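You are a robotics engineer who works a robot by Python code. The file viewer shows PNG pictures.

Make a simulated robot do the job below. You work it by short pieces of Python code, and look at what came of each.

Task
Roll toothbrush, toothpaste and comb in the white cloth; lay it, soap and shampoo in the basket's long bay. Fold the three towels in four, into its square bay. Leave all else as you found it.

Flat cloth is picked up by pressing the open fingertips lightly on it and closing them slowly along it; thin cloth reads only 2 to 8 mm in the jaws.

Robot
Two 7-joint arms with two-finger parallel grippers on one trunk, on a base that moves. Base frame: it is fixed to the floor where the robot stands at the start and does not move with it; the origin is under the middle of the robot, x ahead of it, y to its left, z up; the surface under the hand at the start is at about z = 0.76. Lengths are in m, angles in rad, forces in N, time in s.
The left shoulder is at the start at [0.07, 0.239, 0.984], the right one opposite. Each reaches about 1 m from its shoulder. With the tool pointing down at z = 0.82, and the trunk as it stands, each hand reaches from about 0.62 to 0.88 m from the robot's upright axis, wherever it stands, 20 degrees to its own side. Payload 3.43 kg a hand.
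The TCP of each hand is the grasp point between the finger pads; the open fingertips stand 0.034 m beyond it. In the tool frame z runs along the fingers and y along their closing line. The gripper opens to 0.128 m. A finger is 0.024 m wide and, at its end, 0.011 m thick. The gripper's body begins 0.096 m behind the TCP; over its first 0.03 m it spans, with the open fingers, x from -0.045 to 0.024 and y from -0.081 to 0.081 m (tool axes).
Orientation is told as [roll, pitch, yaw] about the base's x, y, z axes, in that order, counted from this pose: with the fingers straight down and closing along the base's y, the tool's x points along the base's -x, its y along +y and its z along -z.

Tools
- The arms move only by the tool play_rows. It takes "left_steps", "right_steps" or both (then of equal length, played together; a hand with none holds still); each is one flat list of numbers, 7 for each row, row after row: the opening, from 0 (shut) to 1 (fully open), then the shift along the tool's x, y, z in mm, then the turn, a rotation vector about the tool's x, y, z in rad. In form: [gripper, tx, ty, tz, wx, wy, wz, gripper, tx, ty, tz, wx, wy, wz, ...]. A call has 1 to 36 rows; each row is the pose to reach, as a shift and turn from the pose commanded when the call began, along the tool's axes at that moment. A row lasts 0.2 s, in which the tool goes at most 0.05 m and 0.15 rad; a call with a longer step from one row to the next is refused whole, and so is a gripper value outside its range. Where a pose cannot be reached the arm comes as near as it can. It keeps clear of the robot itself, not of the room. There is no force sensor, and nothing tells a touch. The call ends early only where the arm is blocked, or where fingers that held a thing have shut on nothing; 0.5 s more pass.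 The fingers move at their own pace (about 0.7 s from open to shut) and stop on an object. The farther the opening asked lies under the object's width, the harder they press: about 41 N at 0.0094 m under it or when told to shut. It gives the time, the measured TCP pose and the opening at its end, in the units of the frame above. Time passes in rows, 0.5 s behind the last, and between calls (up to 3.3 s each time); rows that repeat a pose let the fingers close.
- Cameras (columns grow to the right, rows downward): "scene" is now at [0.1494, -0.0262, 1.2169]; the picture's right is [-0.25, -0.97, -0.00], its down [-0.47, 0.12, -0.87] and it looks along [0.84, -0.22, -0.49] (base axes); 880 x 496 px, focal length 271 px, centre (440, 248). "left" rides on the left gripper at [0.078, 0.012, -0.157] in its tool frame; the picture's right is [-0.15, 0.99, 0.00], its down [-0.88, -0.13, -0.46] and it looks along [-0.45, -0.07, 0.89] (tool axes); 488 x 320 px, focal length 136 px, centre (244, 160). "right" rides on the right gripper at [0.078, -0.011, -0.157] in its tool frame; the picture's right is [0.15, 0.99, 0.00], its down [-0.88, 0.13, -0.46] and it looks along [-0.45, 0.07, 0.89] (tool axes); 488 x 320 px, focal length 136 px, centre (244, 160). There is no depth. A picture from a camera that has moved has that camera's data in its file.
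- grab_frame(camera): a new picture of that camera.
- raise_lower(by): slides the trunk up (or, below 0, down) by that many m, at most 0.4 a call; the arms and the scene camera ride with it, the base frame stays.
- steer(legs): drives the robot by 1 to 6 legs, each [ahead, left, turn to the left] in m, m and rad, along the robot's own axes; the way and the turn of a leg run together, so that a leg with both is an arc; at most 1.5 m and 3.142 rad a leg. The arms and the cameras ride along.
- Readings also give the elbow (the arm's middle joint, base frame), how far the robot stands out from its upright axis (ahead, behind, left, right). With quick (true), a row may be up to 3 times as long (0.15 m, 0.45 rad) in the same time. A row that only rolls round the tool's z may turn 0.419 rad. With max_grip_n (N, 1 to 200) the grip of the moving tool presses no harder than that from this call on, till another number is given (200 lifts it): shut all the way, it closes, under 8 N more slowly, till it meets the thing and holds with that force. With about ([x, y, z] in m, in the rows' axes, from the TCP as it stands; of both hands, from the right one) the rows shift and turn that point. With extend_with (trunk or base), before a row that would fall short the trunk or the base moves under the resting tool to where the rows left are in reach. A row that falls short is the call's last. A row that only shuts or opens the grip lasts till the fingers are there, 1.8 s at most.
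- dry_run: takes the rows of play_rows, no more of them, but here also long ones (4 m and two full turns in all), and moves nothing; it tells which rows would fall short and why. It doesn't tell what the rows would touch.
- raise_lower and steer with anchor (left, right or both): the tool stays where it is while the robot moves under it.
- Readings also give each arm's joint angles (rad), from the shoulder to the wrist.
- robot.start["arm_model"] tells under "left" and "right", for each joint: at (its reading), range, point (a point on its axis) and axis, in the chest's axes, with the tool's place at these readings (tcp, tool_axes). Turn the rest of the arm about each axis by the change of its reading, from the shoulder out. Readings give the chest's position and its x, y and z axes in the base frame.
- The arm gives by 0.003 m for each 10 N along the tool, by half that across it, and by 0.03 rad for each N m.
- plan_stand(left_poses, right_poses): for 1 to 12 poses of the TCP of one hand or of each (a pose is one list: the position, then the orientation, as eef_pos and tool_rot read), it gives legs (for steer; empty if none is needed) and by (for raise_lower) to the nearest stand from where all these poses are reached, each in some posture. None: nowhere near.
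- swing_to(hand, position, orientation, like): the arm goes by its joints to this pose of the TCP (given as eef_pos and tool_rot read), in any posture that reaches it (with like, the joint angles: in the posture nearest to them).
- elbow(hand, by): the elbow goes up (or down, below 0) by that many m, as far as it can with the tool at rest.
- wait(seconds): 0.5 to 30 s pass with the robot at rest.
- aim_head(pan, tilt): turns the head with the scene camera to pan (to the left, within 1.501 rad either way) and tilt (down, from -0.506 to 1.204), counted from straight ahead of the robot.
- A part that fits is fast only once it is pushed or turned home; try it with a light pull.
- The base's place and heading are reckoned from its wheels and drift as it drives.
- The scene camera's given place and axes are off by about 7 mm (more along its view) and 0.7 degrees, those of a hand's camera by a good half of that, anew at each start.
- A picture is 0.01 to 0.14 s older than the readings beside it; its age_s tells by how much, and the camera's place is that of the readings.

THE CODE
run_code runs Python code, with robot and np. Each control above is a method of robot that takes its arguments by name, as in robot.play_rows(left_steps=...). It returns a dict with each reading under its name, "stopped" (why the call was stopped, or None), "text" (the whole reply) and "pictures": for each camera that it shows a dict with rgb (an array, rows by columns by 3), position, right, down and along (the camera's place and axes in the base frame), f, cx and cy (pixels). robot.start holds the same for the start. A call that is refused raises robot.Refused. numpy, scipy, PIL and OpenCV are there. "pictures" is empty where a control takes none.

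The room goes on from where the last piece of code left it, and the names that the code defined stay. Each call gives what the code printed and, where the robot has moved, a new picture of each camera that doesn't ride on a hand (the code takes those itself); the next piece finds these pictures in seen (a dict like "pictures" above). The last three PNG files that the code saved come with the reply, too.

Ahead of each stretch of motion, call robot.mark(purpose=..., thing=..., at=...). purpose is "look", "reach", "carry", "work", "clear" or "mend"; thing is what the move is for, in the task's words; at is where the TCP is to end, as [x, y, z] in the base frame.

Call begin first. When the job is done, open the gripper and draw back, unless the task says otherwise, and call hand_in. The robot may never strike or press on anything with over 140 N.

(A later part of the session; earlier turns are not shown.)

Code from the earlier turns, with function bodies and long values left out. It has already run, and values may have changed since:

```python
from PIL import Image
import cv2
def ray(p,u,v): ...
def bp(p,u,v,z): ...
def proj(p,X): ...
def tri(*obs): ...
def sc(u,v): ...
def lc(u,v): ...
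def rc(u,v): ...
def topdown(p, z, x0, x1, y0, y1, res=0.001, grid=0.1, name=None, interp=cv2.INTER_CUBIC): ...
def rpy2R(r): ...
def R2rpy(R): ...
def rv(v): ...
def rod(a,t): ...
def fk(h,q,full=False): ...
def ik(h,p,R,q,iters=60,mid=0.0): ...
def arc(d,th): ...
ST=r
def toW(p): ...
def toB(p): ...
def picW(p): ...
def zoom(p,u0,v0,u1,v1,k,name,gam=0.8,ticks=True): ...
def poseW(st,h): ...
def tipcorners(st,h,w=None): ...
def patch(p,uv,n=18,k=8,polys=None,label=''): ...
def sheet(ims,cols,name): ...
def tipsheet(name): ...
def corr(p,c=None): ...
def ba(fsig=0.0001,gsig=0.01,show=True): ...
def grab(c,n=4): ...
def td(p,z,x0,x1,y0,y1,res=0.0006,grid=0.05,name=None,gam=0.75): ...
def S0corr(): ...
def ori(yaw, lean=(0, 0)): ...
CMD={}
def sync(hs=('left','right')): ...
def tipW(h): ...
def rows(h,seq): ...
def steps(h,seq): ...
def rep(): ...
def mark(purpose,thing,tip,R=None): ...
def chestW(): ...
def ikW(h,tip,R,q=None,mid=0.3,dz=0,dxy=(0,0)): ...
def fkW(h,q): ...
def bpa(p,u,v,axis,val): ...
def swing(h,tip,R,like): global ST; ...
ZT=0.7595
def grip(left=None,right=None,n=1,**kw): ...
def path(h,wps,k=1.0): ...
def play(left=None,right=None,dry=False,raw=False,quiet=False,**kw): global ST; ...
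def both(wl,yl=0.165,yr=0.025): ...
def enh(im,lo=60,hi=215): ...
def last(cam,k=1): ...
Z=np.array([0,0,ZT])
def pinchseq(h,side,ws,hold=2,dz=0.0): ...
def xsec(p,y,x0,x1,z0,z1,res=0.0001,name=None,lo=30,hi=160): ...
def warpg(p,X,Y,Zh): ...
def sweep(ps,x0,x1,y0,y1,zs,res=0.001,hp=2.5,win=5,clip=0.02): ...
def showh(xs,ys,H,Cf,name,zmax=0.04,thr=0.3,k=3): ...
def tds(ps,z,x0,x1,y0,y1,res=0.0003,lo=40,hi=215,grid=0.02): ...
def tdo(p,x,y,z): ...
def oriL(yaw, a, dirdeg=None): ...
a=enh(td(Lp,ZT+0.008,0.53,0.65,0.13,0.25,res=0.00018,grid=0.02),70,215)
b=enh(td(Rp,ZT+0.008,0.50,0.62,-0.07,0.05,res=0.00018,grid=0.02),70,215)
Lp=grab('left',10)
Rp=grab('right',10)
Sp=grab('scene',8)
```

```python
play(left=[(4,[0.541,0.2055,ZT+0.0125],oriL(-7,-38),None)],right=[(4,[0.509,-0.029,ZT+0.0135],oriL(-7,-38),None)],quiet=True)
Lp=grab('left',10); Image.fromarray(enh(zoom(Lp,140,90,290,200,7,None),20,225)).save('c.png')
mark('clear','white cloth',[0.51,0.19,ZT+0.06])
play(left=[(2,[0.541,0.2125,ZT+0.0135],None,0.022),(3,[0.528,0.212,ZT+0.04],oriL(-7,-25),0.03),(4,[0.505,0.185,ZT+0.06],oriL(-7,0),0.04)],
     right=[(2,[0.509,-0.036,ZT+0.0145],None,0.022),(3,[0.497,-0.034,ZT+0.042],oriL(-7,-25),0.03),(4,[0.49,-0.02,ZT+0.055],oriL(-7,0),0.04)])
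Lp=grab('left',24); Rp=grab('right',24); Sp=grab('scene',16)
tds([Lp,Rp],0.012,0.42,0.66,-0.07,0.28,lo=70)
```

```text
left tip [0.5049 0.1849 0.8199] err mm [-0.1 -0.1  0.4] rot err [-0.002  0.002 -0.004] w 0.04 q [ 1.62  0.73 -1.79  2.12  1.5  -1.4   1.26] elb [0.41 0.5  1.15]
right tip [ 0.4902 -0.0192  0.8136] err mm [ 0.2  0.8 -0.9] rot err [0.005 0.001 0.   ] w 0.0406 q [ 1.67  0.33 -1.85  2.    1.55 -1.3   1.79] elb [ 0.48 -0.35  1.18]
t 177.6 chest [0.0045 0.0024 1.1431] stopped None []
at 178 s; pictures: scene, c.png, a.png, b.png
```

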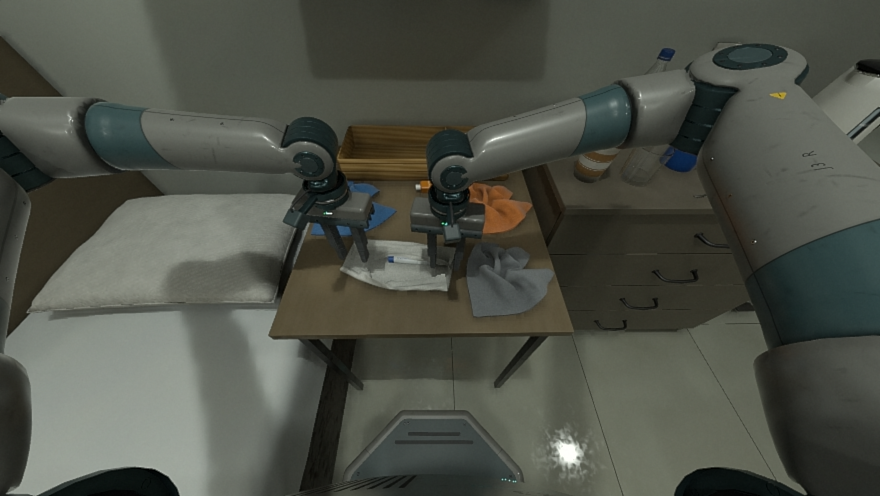

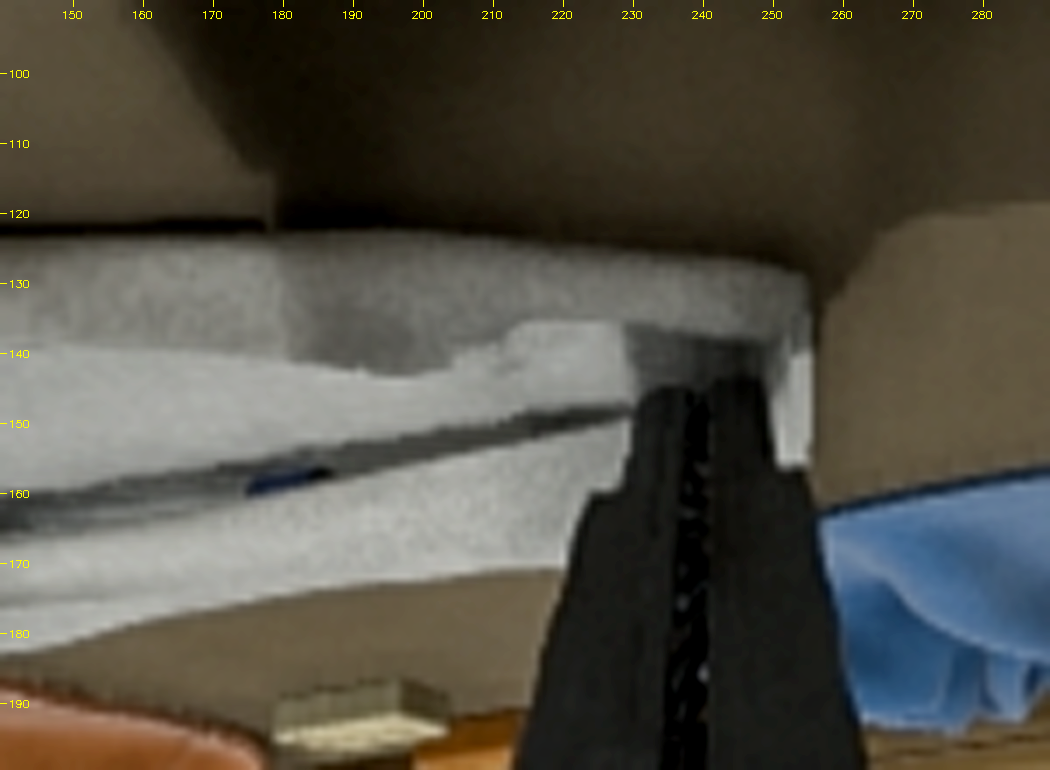

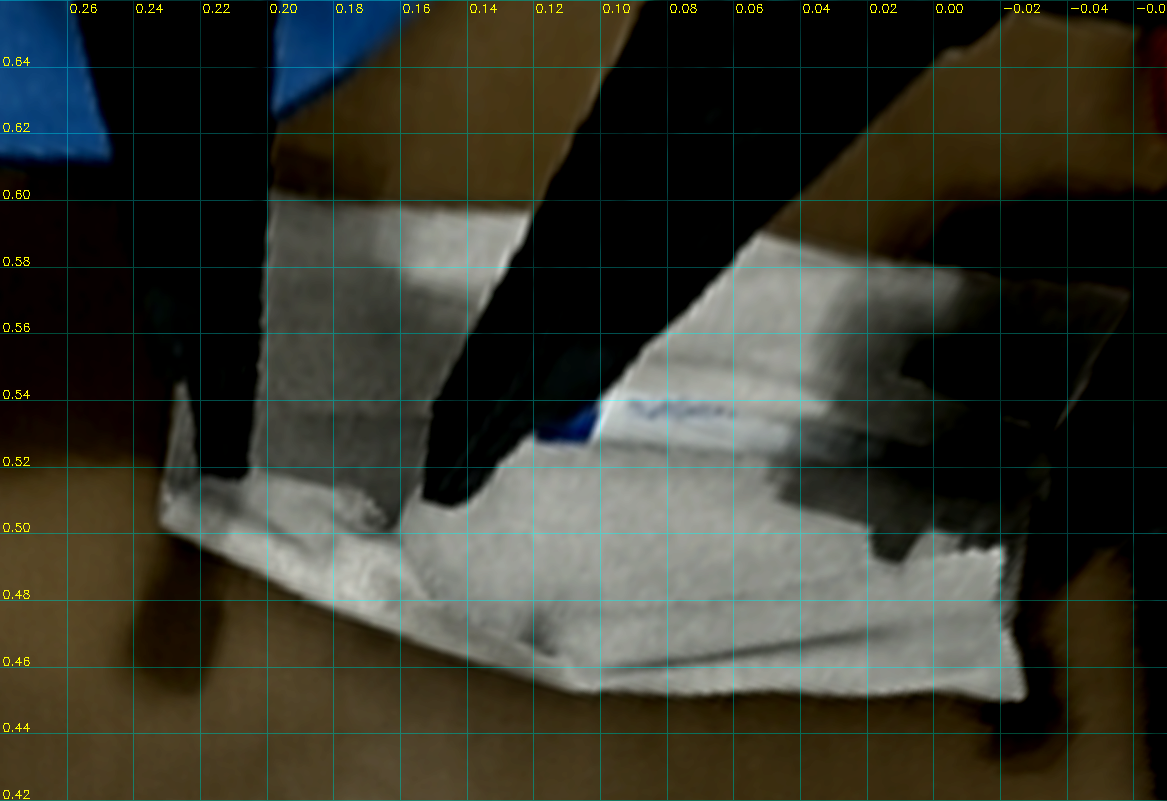

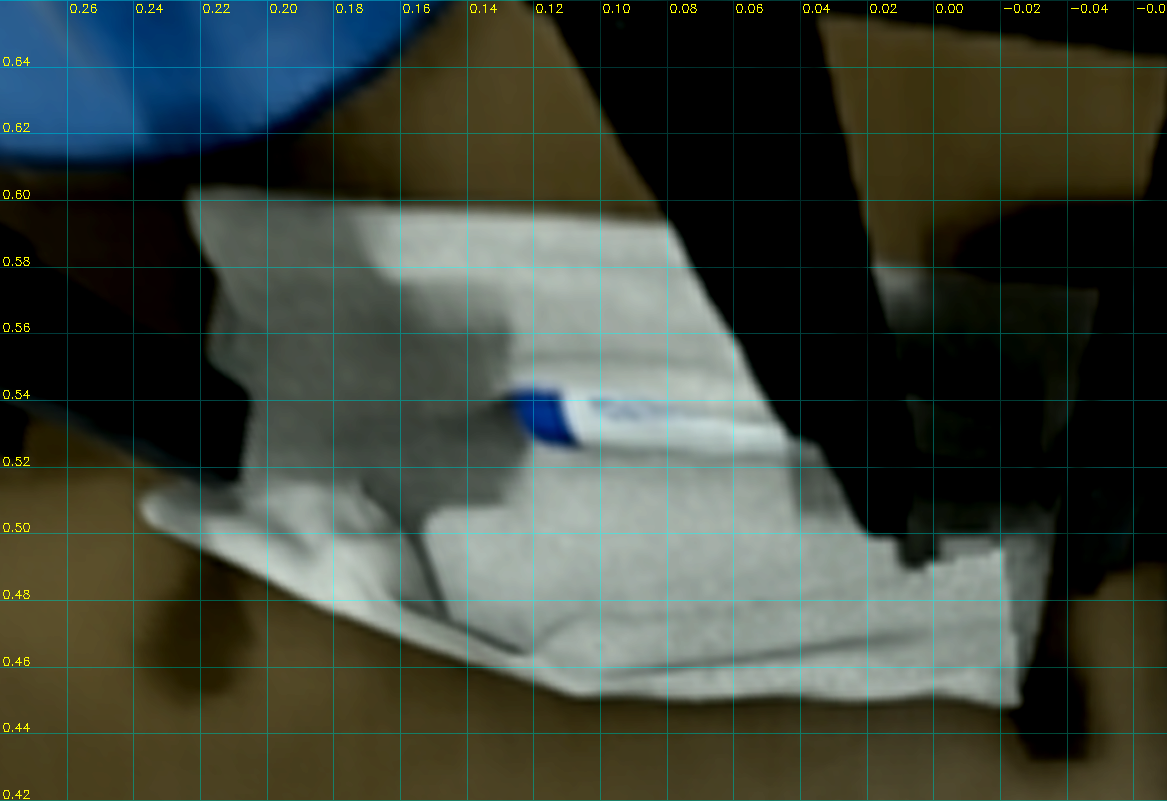

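```python
a=enh(td(Lp,ZT+0.008,0.50,0.62,0.13,0.25,res=0.00018,grid=0.02),60,170); b=enh(td(Rp,ZT+0.008,0.47,0.59,-0.07,0.05,res=0.00018,grid=0.02),40,150)
c=enh(td(Rp,ZT+0.008,0.50,0.62,0.13,0.25,res=0.00018,grid=0.02),60,170); d=enh(td(Lp,ZT+0.008,0.47,0.59,-0.07,0.05,res=0.00018,grid=0.02),40,150)
sheet([x[:660,:660] for x in (a,b,c,d)],2,'a.png')
```

```text
at 178 s; pictures: a.png
```

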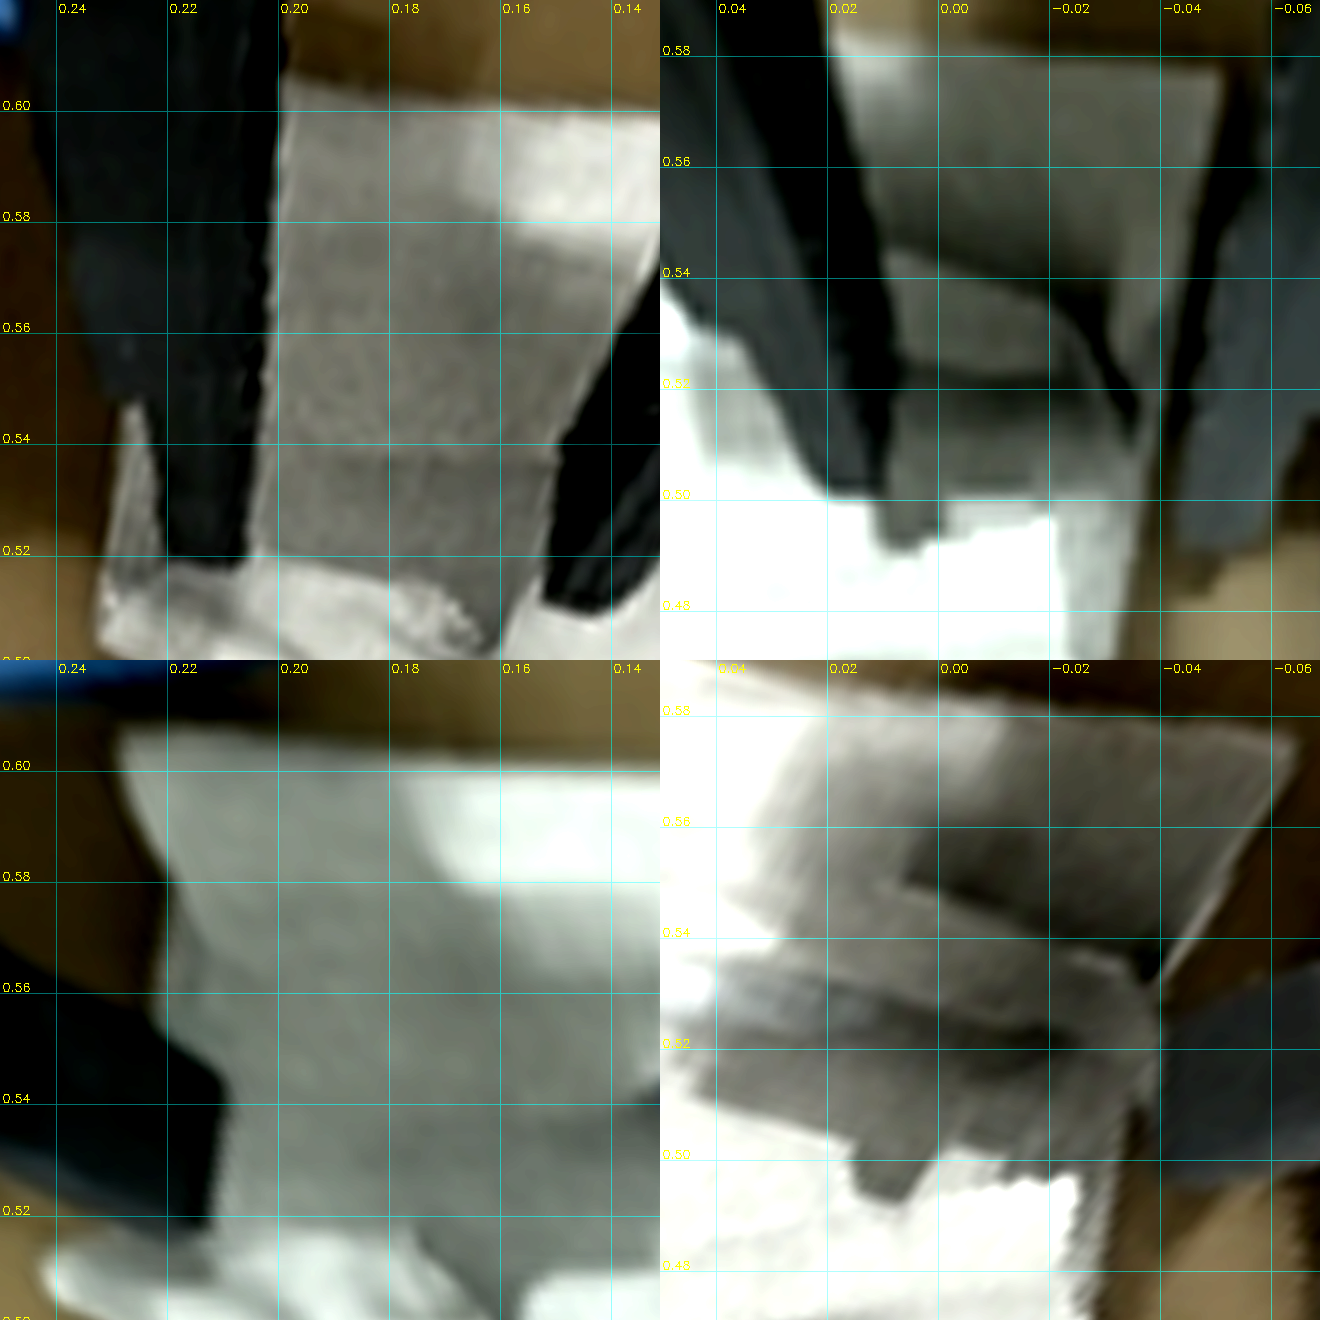

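```python
rep()
```

```text
left tip [0.5049 0.1849 0.8199] err mm [-0.1 -0.1  0.4] rot err [-0.002  0.002 -0.004] w 0.04 q [ 1.62  0.73 -1.79  2.12  1.5  -1.4   1.26] elb [0.41 0.5  1.15]
right tip [ 0.4902 -0.0192  0.8136] err mm [ 0.2  0.8 -0.9] rot err [0.005 0.001 0.   ] w 0.0406 q [ 1.67  0.33 -1.85  2.    1.55 -1.3   1.79] elb [ 0.48 -0.35  1.18]
t 177.6 chest [0.0045 0.0024 1.1431] stopped None []
at 178 s; pictures: none, as the robot has not moved
```

```python
S=grab('scene',6); L=grab('left',6); Rr=grab('right',6)
Image.fromarray(cv2.resize(S['rgb'],None,fx=1.6,fy=1.6,interpolation=cv2.INTER_CUBIC)).save('a.png')
Image.fromarray(cv2.resize(L['rgb'],None,fx=2.6,fy=2.6,interpolation=cv2.INTER_CUBIC)).save('b.png')
Image.fromarray(cv2.resize(Rr['rgb'],None,fx=2.6,fy=2.6,interpolation=cv2.INTER_CUBIC)).save('c.png')
```

```text
at 178 s; pictures: a.png, b.png, c.png
```

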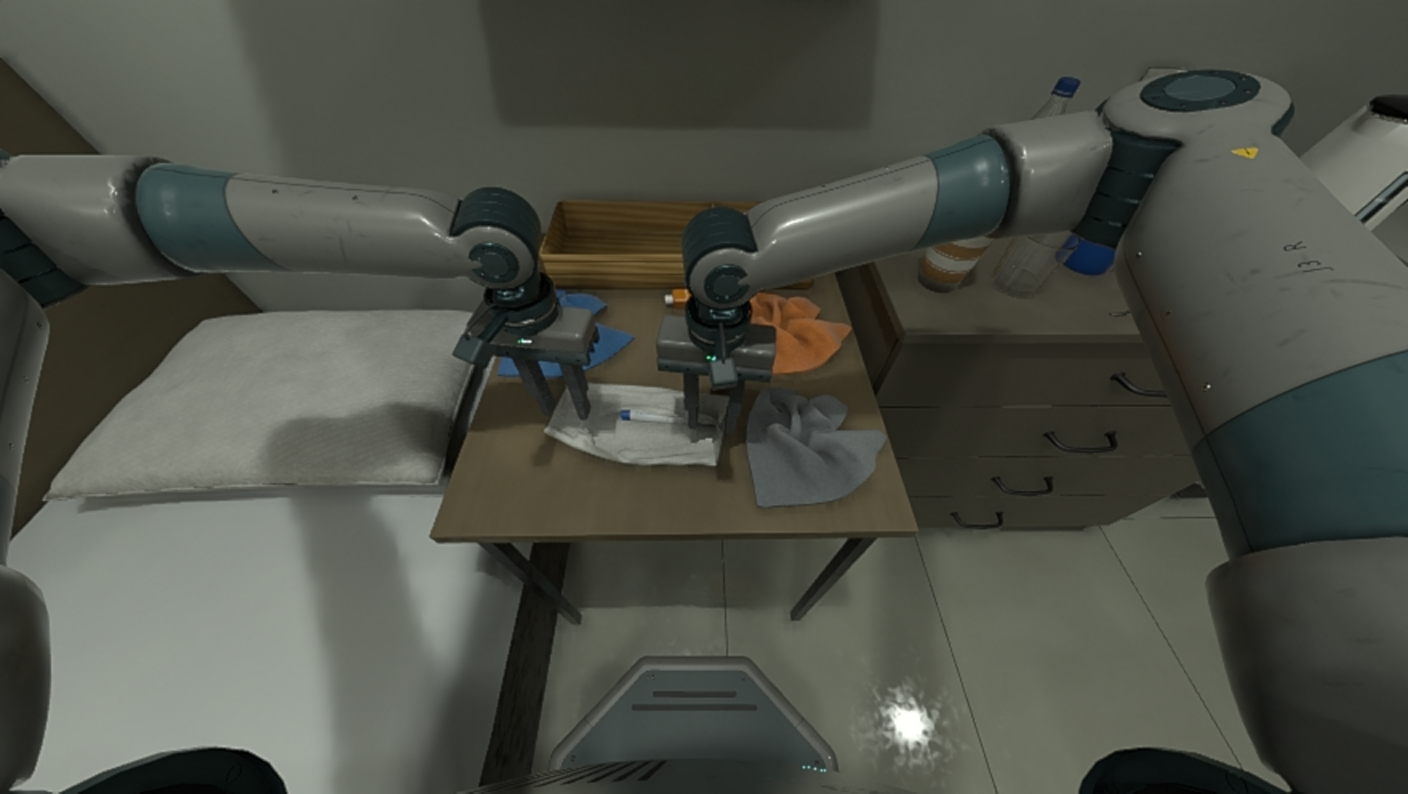

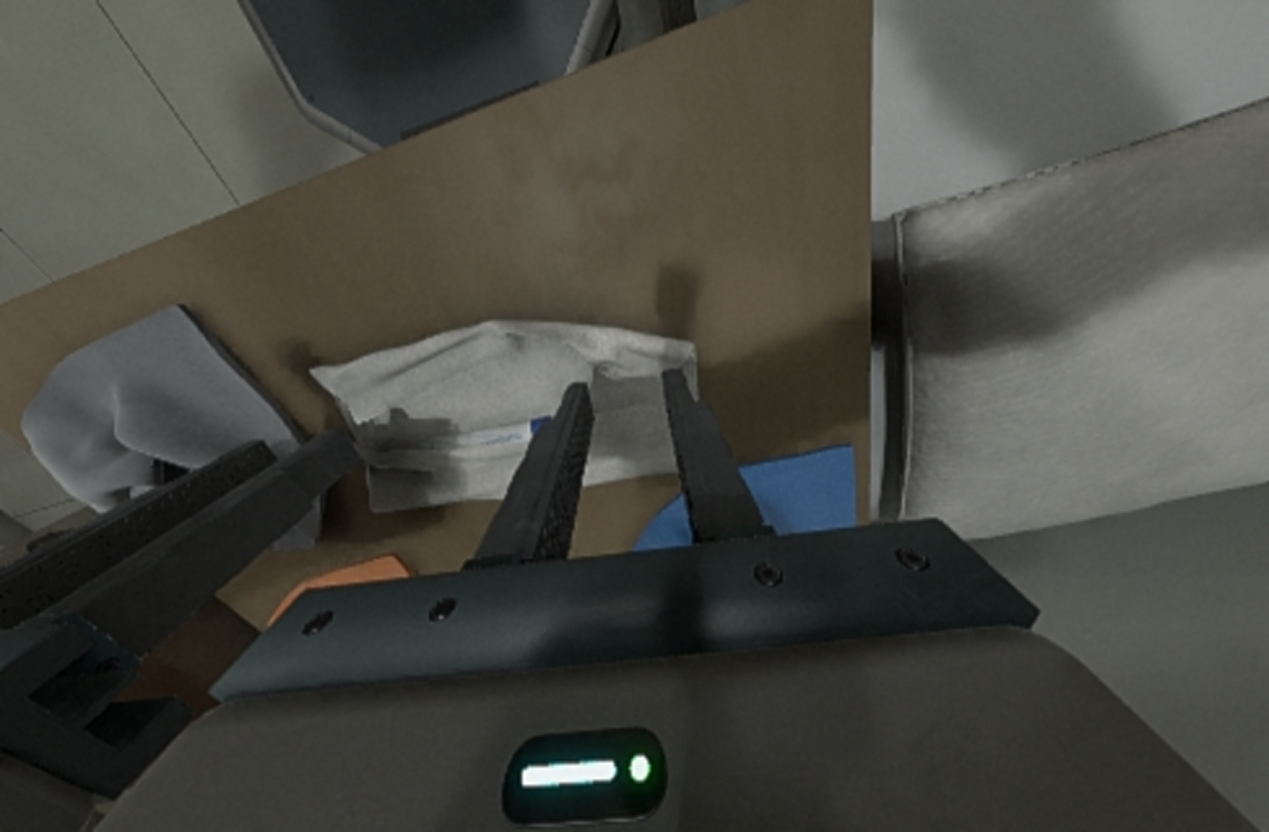

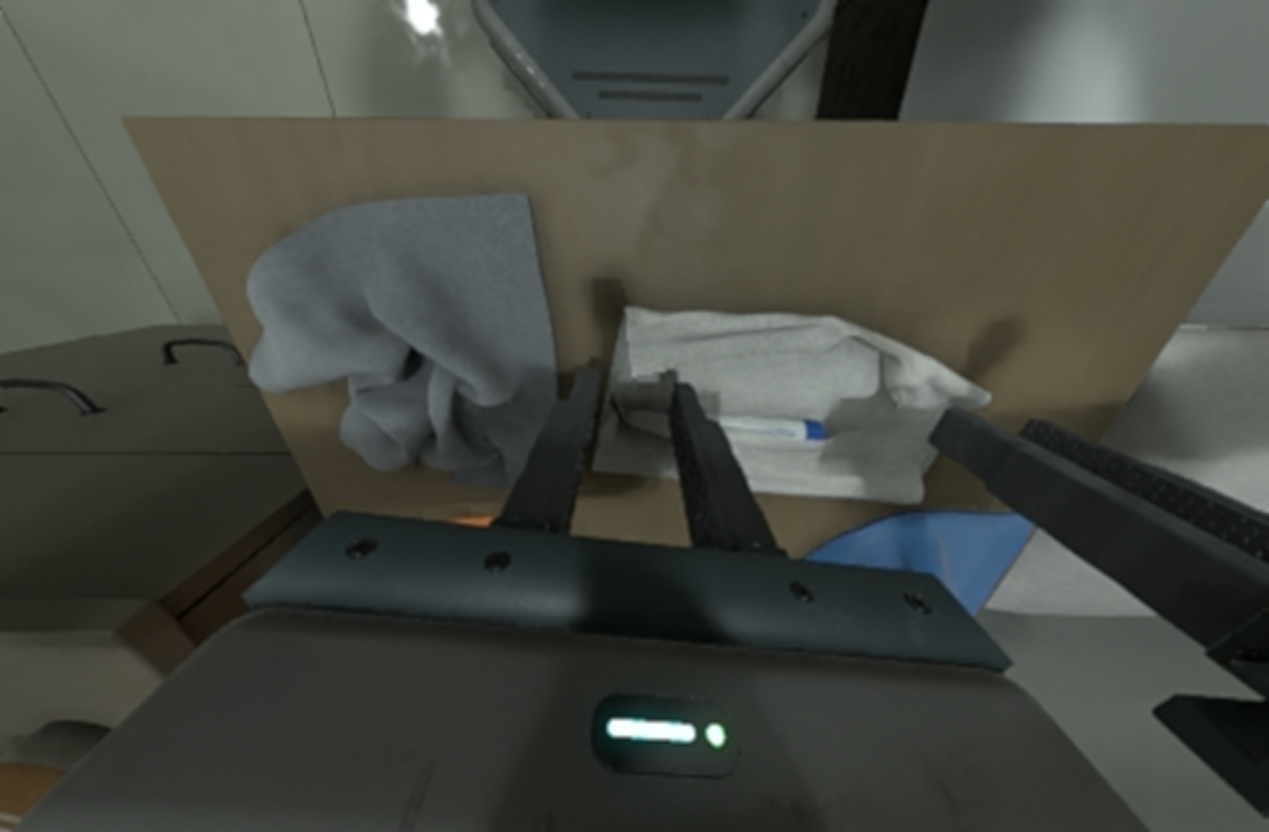

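```python
tds([S,L,Rr],0.006,0.42,0.64,-0.08,0.28,res=0.0003,lo=40,hi=200)
```

```text
at 178 s; pictures: a.png, b.png, c.png
```

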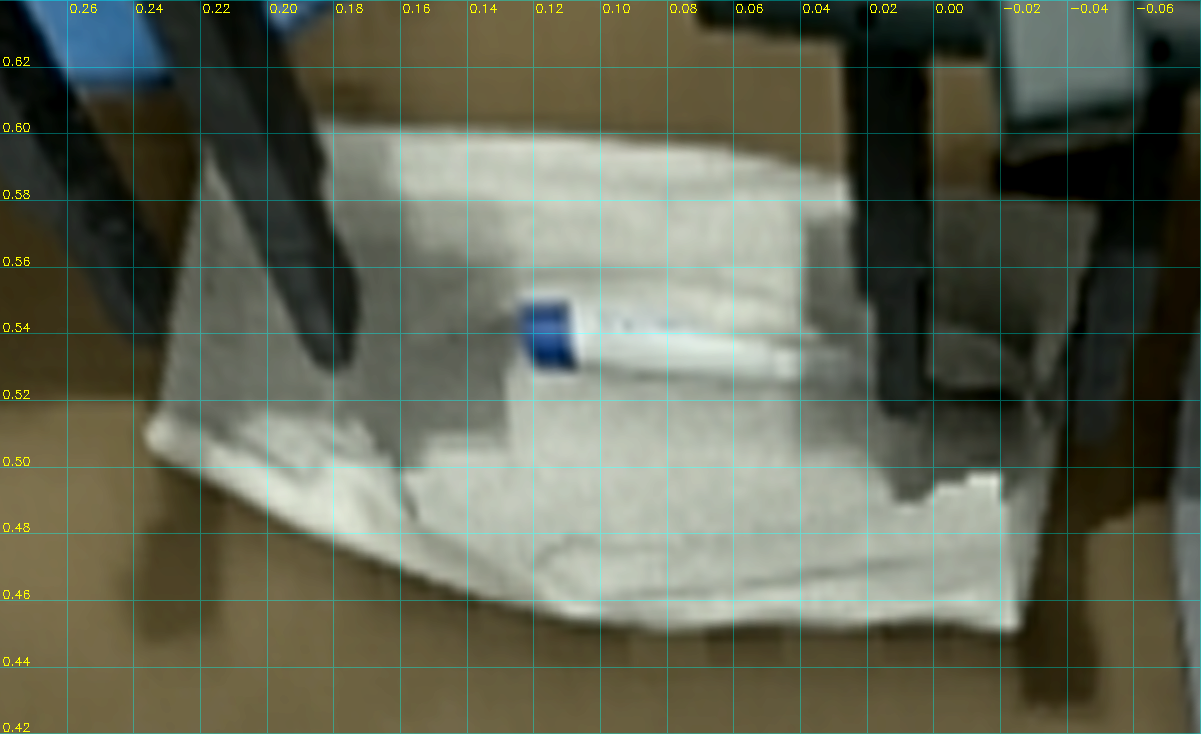

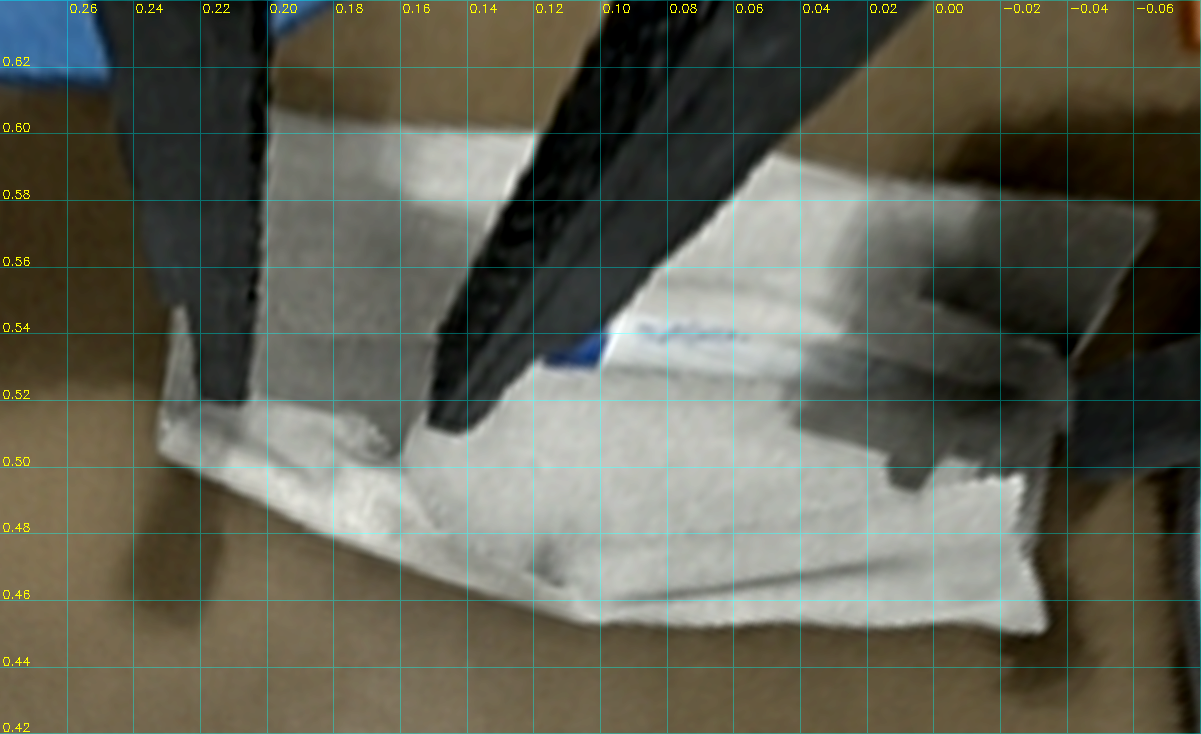

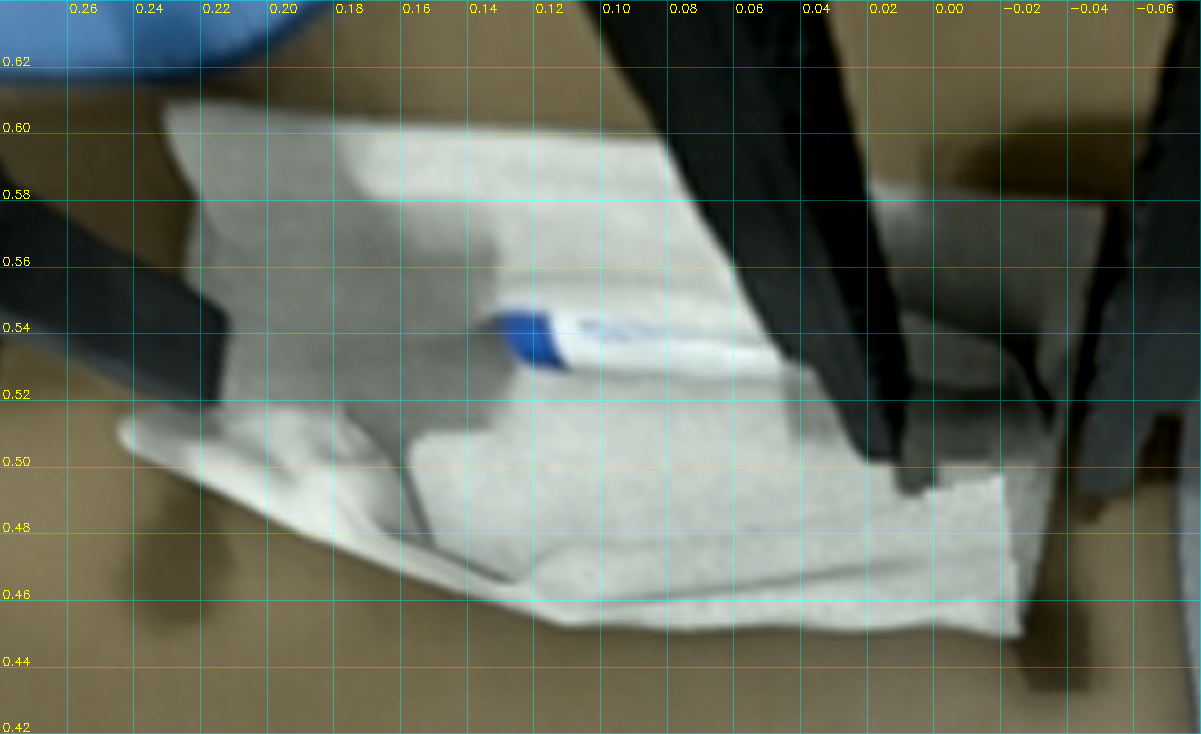

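```python
S=grab('scene',16); L=grab('left',16); Rr=grab('right',16)
def zz(p,P,hw,hh,k,lo=30,hi=200):
    u,v=proj(p,np.array(P)+Z); u=int(u);v=int(v)
    return enh(zoom(p,max(u-hw,0),max(v-hh,0),u+hw,v+hh,k,None),lo,hi)
sheet([zz(S,[0.54,0.2,0.005],35,25,9),zz(S,[0.53,-0.02,0.005],35,25,9),zz(L,[0.54,0.2,0.005],35,25,9),zz(L,[0.53,-0.02,0.005],35,25,9),zz(Rr,[0.54,0.2,0.005],35,25,9),zz(Rr,[0.53,-0.02,0.005],35,25,9)],2,'a.png')
```

```text
at 178 s; pictures: a.png
```

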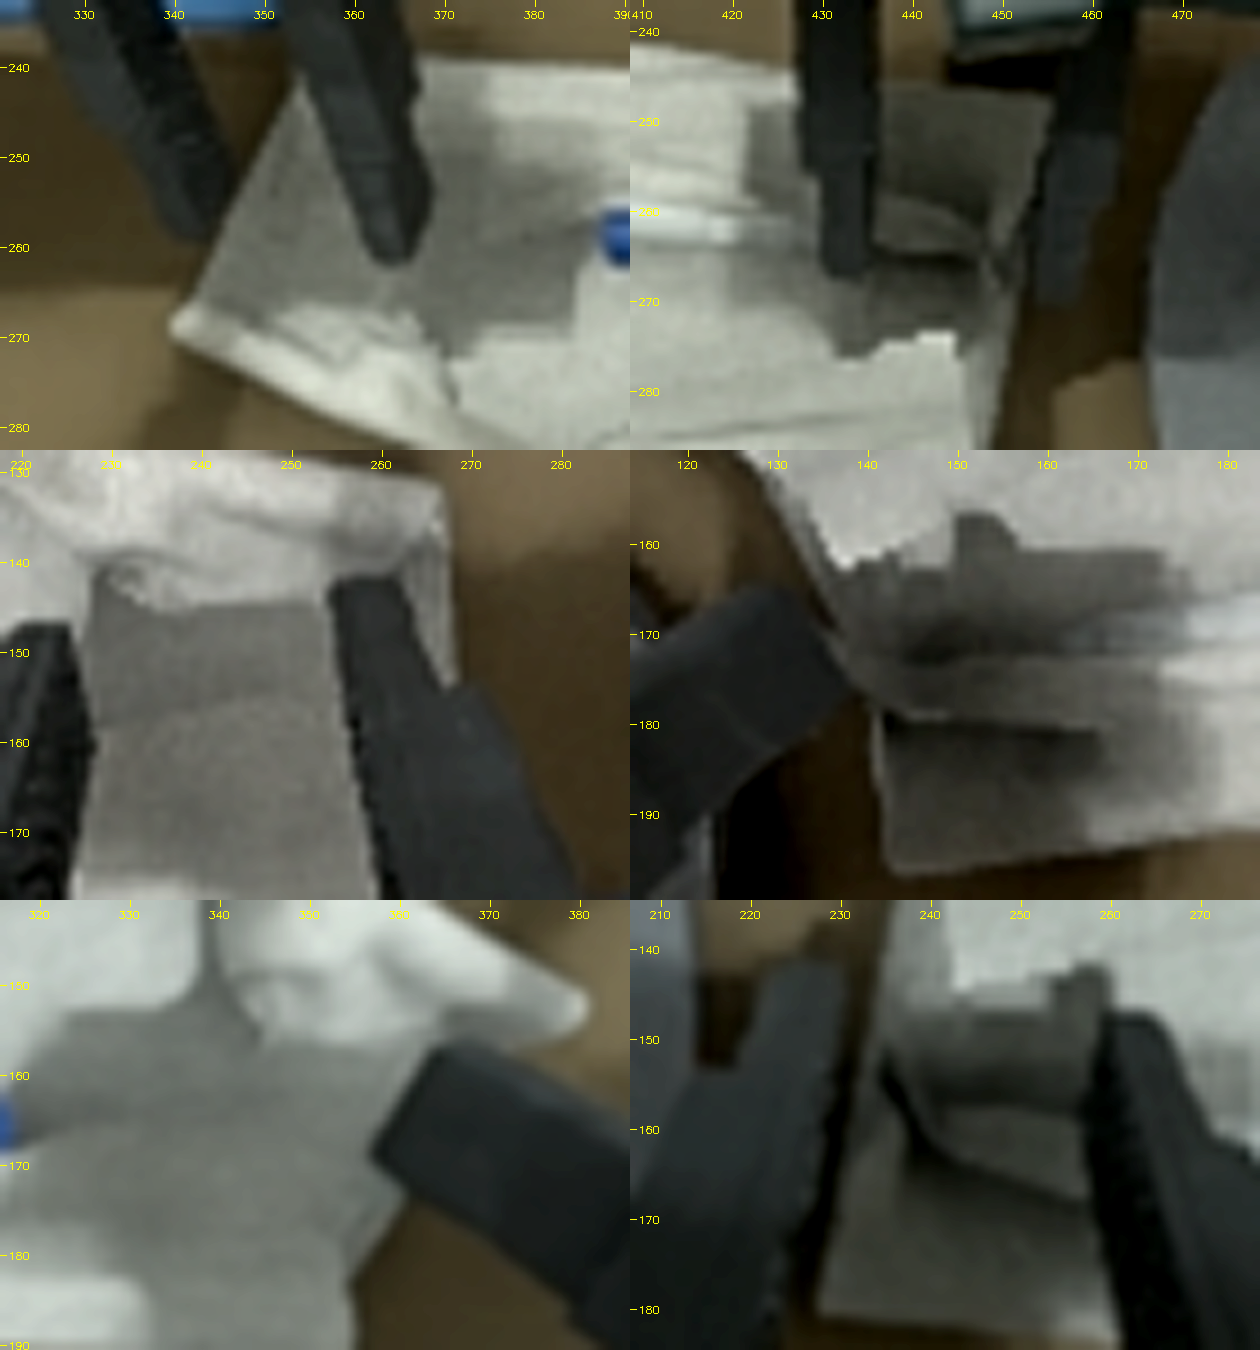

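```python
print(tri((S,447,261),(L,142,179.5),(Rr,239,163)))
print(tri((S,446.5,265.5),(L,142,173),(Rr,240,157.5)))
print(tri((S,450.5,268),(L,136.5,171),(Rr,235,150)))
print('left front', tri((L,254,155.5),(Rr,353,165.5)), bp(L,254,155.5,ZT+0.004),bp(L,228,158.5,ZT+0.004),bp(Rr,340,163,ZT+0.004),bp(Rr,360,170,ZT+0.004))
xs,ys,H,Cf=sweep([S,L,Rr],0.43,0.62,-0.06,0.25,np.arange(0,0.035,0.001))
showh(xs,ys,H,Cf,'b.png',zmax=0.03,thr=0.15,k=4)
tds([L],0.005,0.48,0.62,0.10,0.26,res=0.00015,lo=100,hi=160)
```

```text
(array([ 0.5284, -0.0265,  0.7782]), [array([ 0.2, -0.8]), array([ 0.1, -0.6]), array([ 0.1, -0.4])])
(array([ 0.5191, -0.025 ,  0.7715]), [array([ 0.1, -0.6]), array([0.2, 0.1]), array([ 0., -1.])])
(array([ 0.5102, -0.0345,  0.7694]), [array([-0. ,  0.4]), array([-0.4, -1. ]), array([-0. ,  1.6])])
left front (array([0.5401, 0.2005, 0.7677]), [array([-0.3, -1.6]), array([-0.2,  1.6])]) [0.5456 0.2001 0.7635] [0.5381 0.149  0.7635] [0.5336 0.1749 0.7635] [0.5491 0.2221 0.7635]
at 178 s; pictures: b.png, a.png
```

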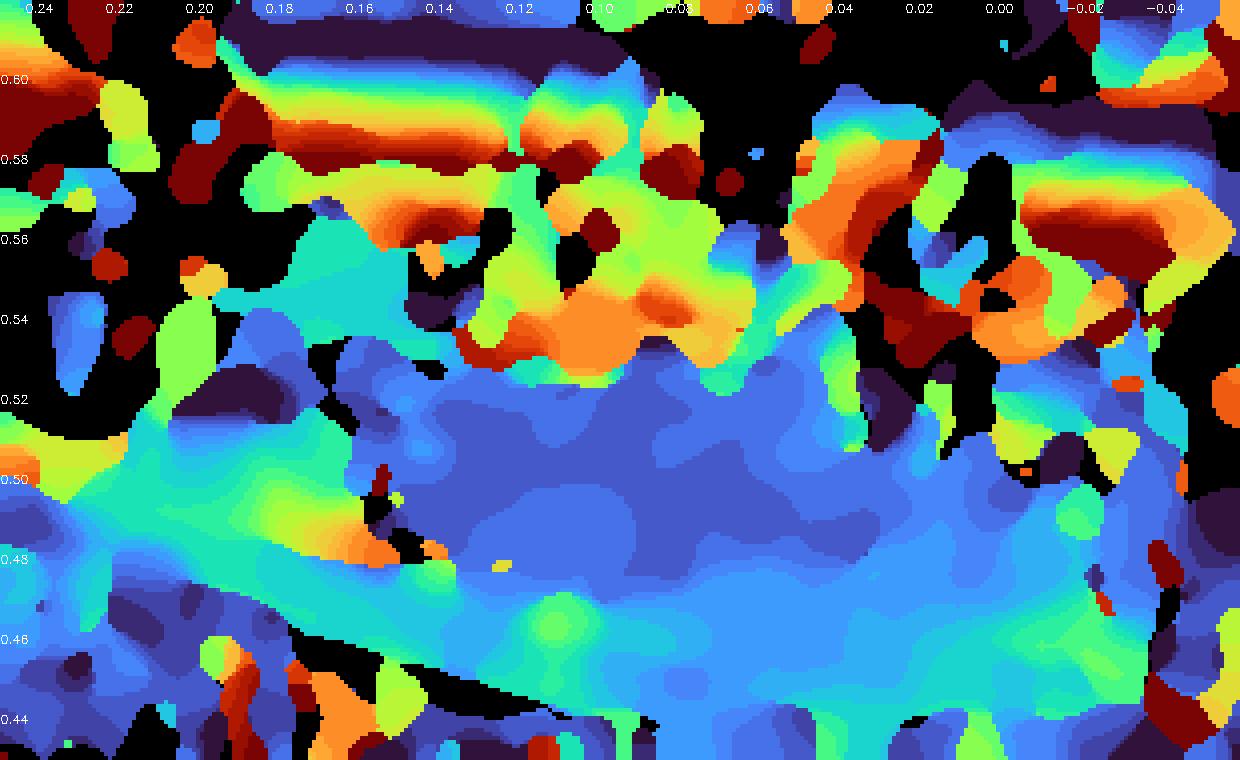

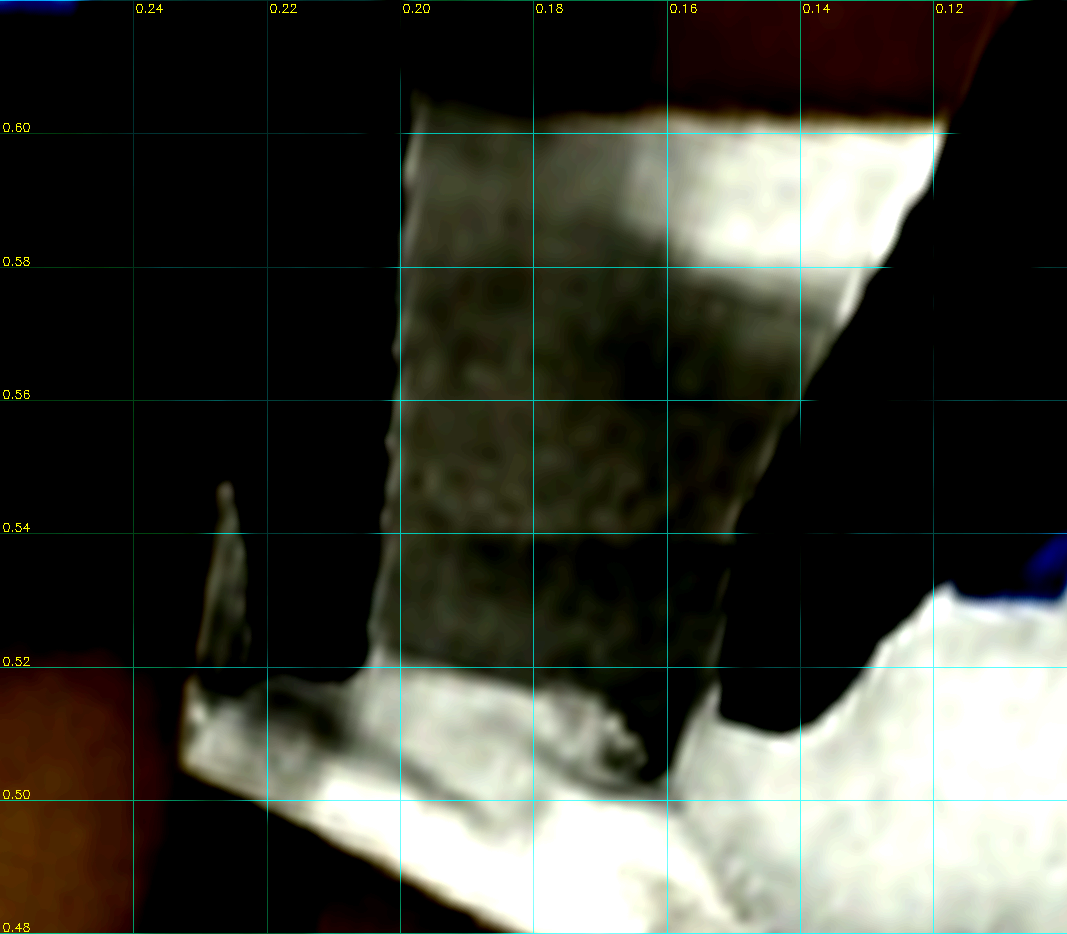

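```python
Rk=ori(-7)
mark('mend','white cloth',[0.549,0.207,ZT+0.004])
play(left=[(3,[0.549,0.207,ZT+0.025],Rk,0.028),(2,[0.549,0.207,ZT+0.0036],Rk,0.028),(1,None,None,None)],
     right=[(3,[0.521,-0.027,ZT+0.032],Rk,0.032),(2,[0.521,-0.027,ZT+0.0048],Rk,0.032),(1,None,None,None)],max_grip_n=200)
L0=grab('left',4);R0_=grab('right',4)
play(left=pinchseq('left',0,[0.022,0.016,0.012,0.0]),right=pinchseq('right',1,[0.025,0.019,0.013,0.0]),raw=True)
pl=CMD['left'][0].copy(); pr=CMD['right'][0].copy()
d7=np.array([np.cos(np.radians(-7)),np.sin(np.radians(-7)),0])
play(left=[(3,pl+d7*0.012+[0,0,0.03],None,0)],right=[(3,pr+d7*0.012+[0,0,0.03],None,0)])
S=grab('scene',6); L=grab('left',6); Rr=grab('right',6)
tds([S,L,Rr],0.006,0.42,0.66,-0.08,0.28,res=0.0003,lo=30,hi=200)
```

```text
left tip [0.5491 0.2074 0.7645] err mm [0.1 0.4 1.4] rot err [-0.003 -0.005 -0.004] w 0.0278 q [ 1.54  0.73 -1.83  1.96  1.43 -1.31  1.12] elb [0.41 0.5  1.13]
right tip [ 0.5209 -0.0252  0.7654] err mm [-0.1  1.8  1.1] rot err [ 0.004 -0.006  0.   ] w 0.0316 q [ 1.58  0.33 -1.89  1.9   1.47 -1.26  1.7 ] elb [ 0.49 -0.35  1.14]
t 179.1 chest [0.0041 0.0027 1.1458] stopped None []
left tip [0.549  0.2071 0.7644] err mm [0.  0.1 1.3] rot err [-0.002 -0.004 -0.004] w 0.0029 q [ 1.54  0.73 -1.83  1.96  1.44 -1.32  1.12] elb [0.41 0.5  1.12]
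right tip [ 0.5223 -0.0127  0.7647] err mm [-0.3  1.1  0.4] rot err [ 0.005 -0.003  0.   ] w 0.0041 q [ 1.6   0.3  -1.9   1.87  1.49 -1.25  1.7 ] elb [ 0.49 -0.33  1.14]
t 186.1 chest [0.0041 0.0025 1.1429] stopped None []
left tip [0.5614 0.2061 0.7933] err mm [0.5 0.6 0.2] rot err [-0.    -0.004 -0.004] w 0.0029 q [ 1.58  0.73 -1.8   1.94  1.49 -1.36  1.09] elb [0.41 0.5  1.14]
right tip [ 0.5342 -0.0146  0.7942] err mm [-0.3  0.6 -0.1] rot err [ 0.004 -0.002  0.   ] w 0.0038 q [ 1.64  0.31 -1.87  1.86  1.55 -1.28  1.67] elb [ 0.49 -0.34  1.16]
t 187.3 chest [0.0047 0.0025 1.1428] stopped None []
at 187 s; pictures: scene, a.png, b.png, c.png
```

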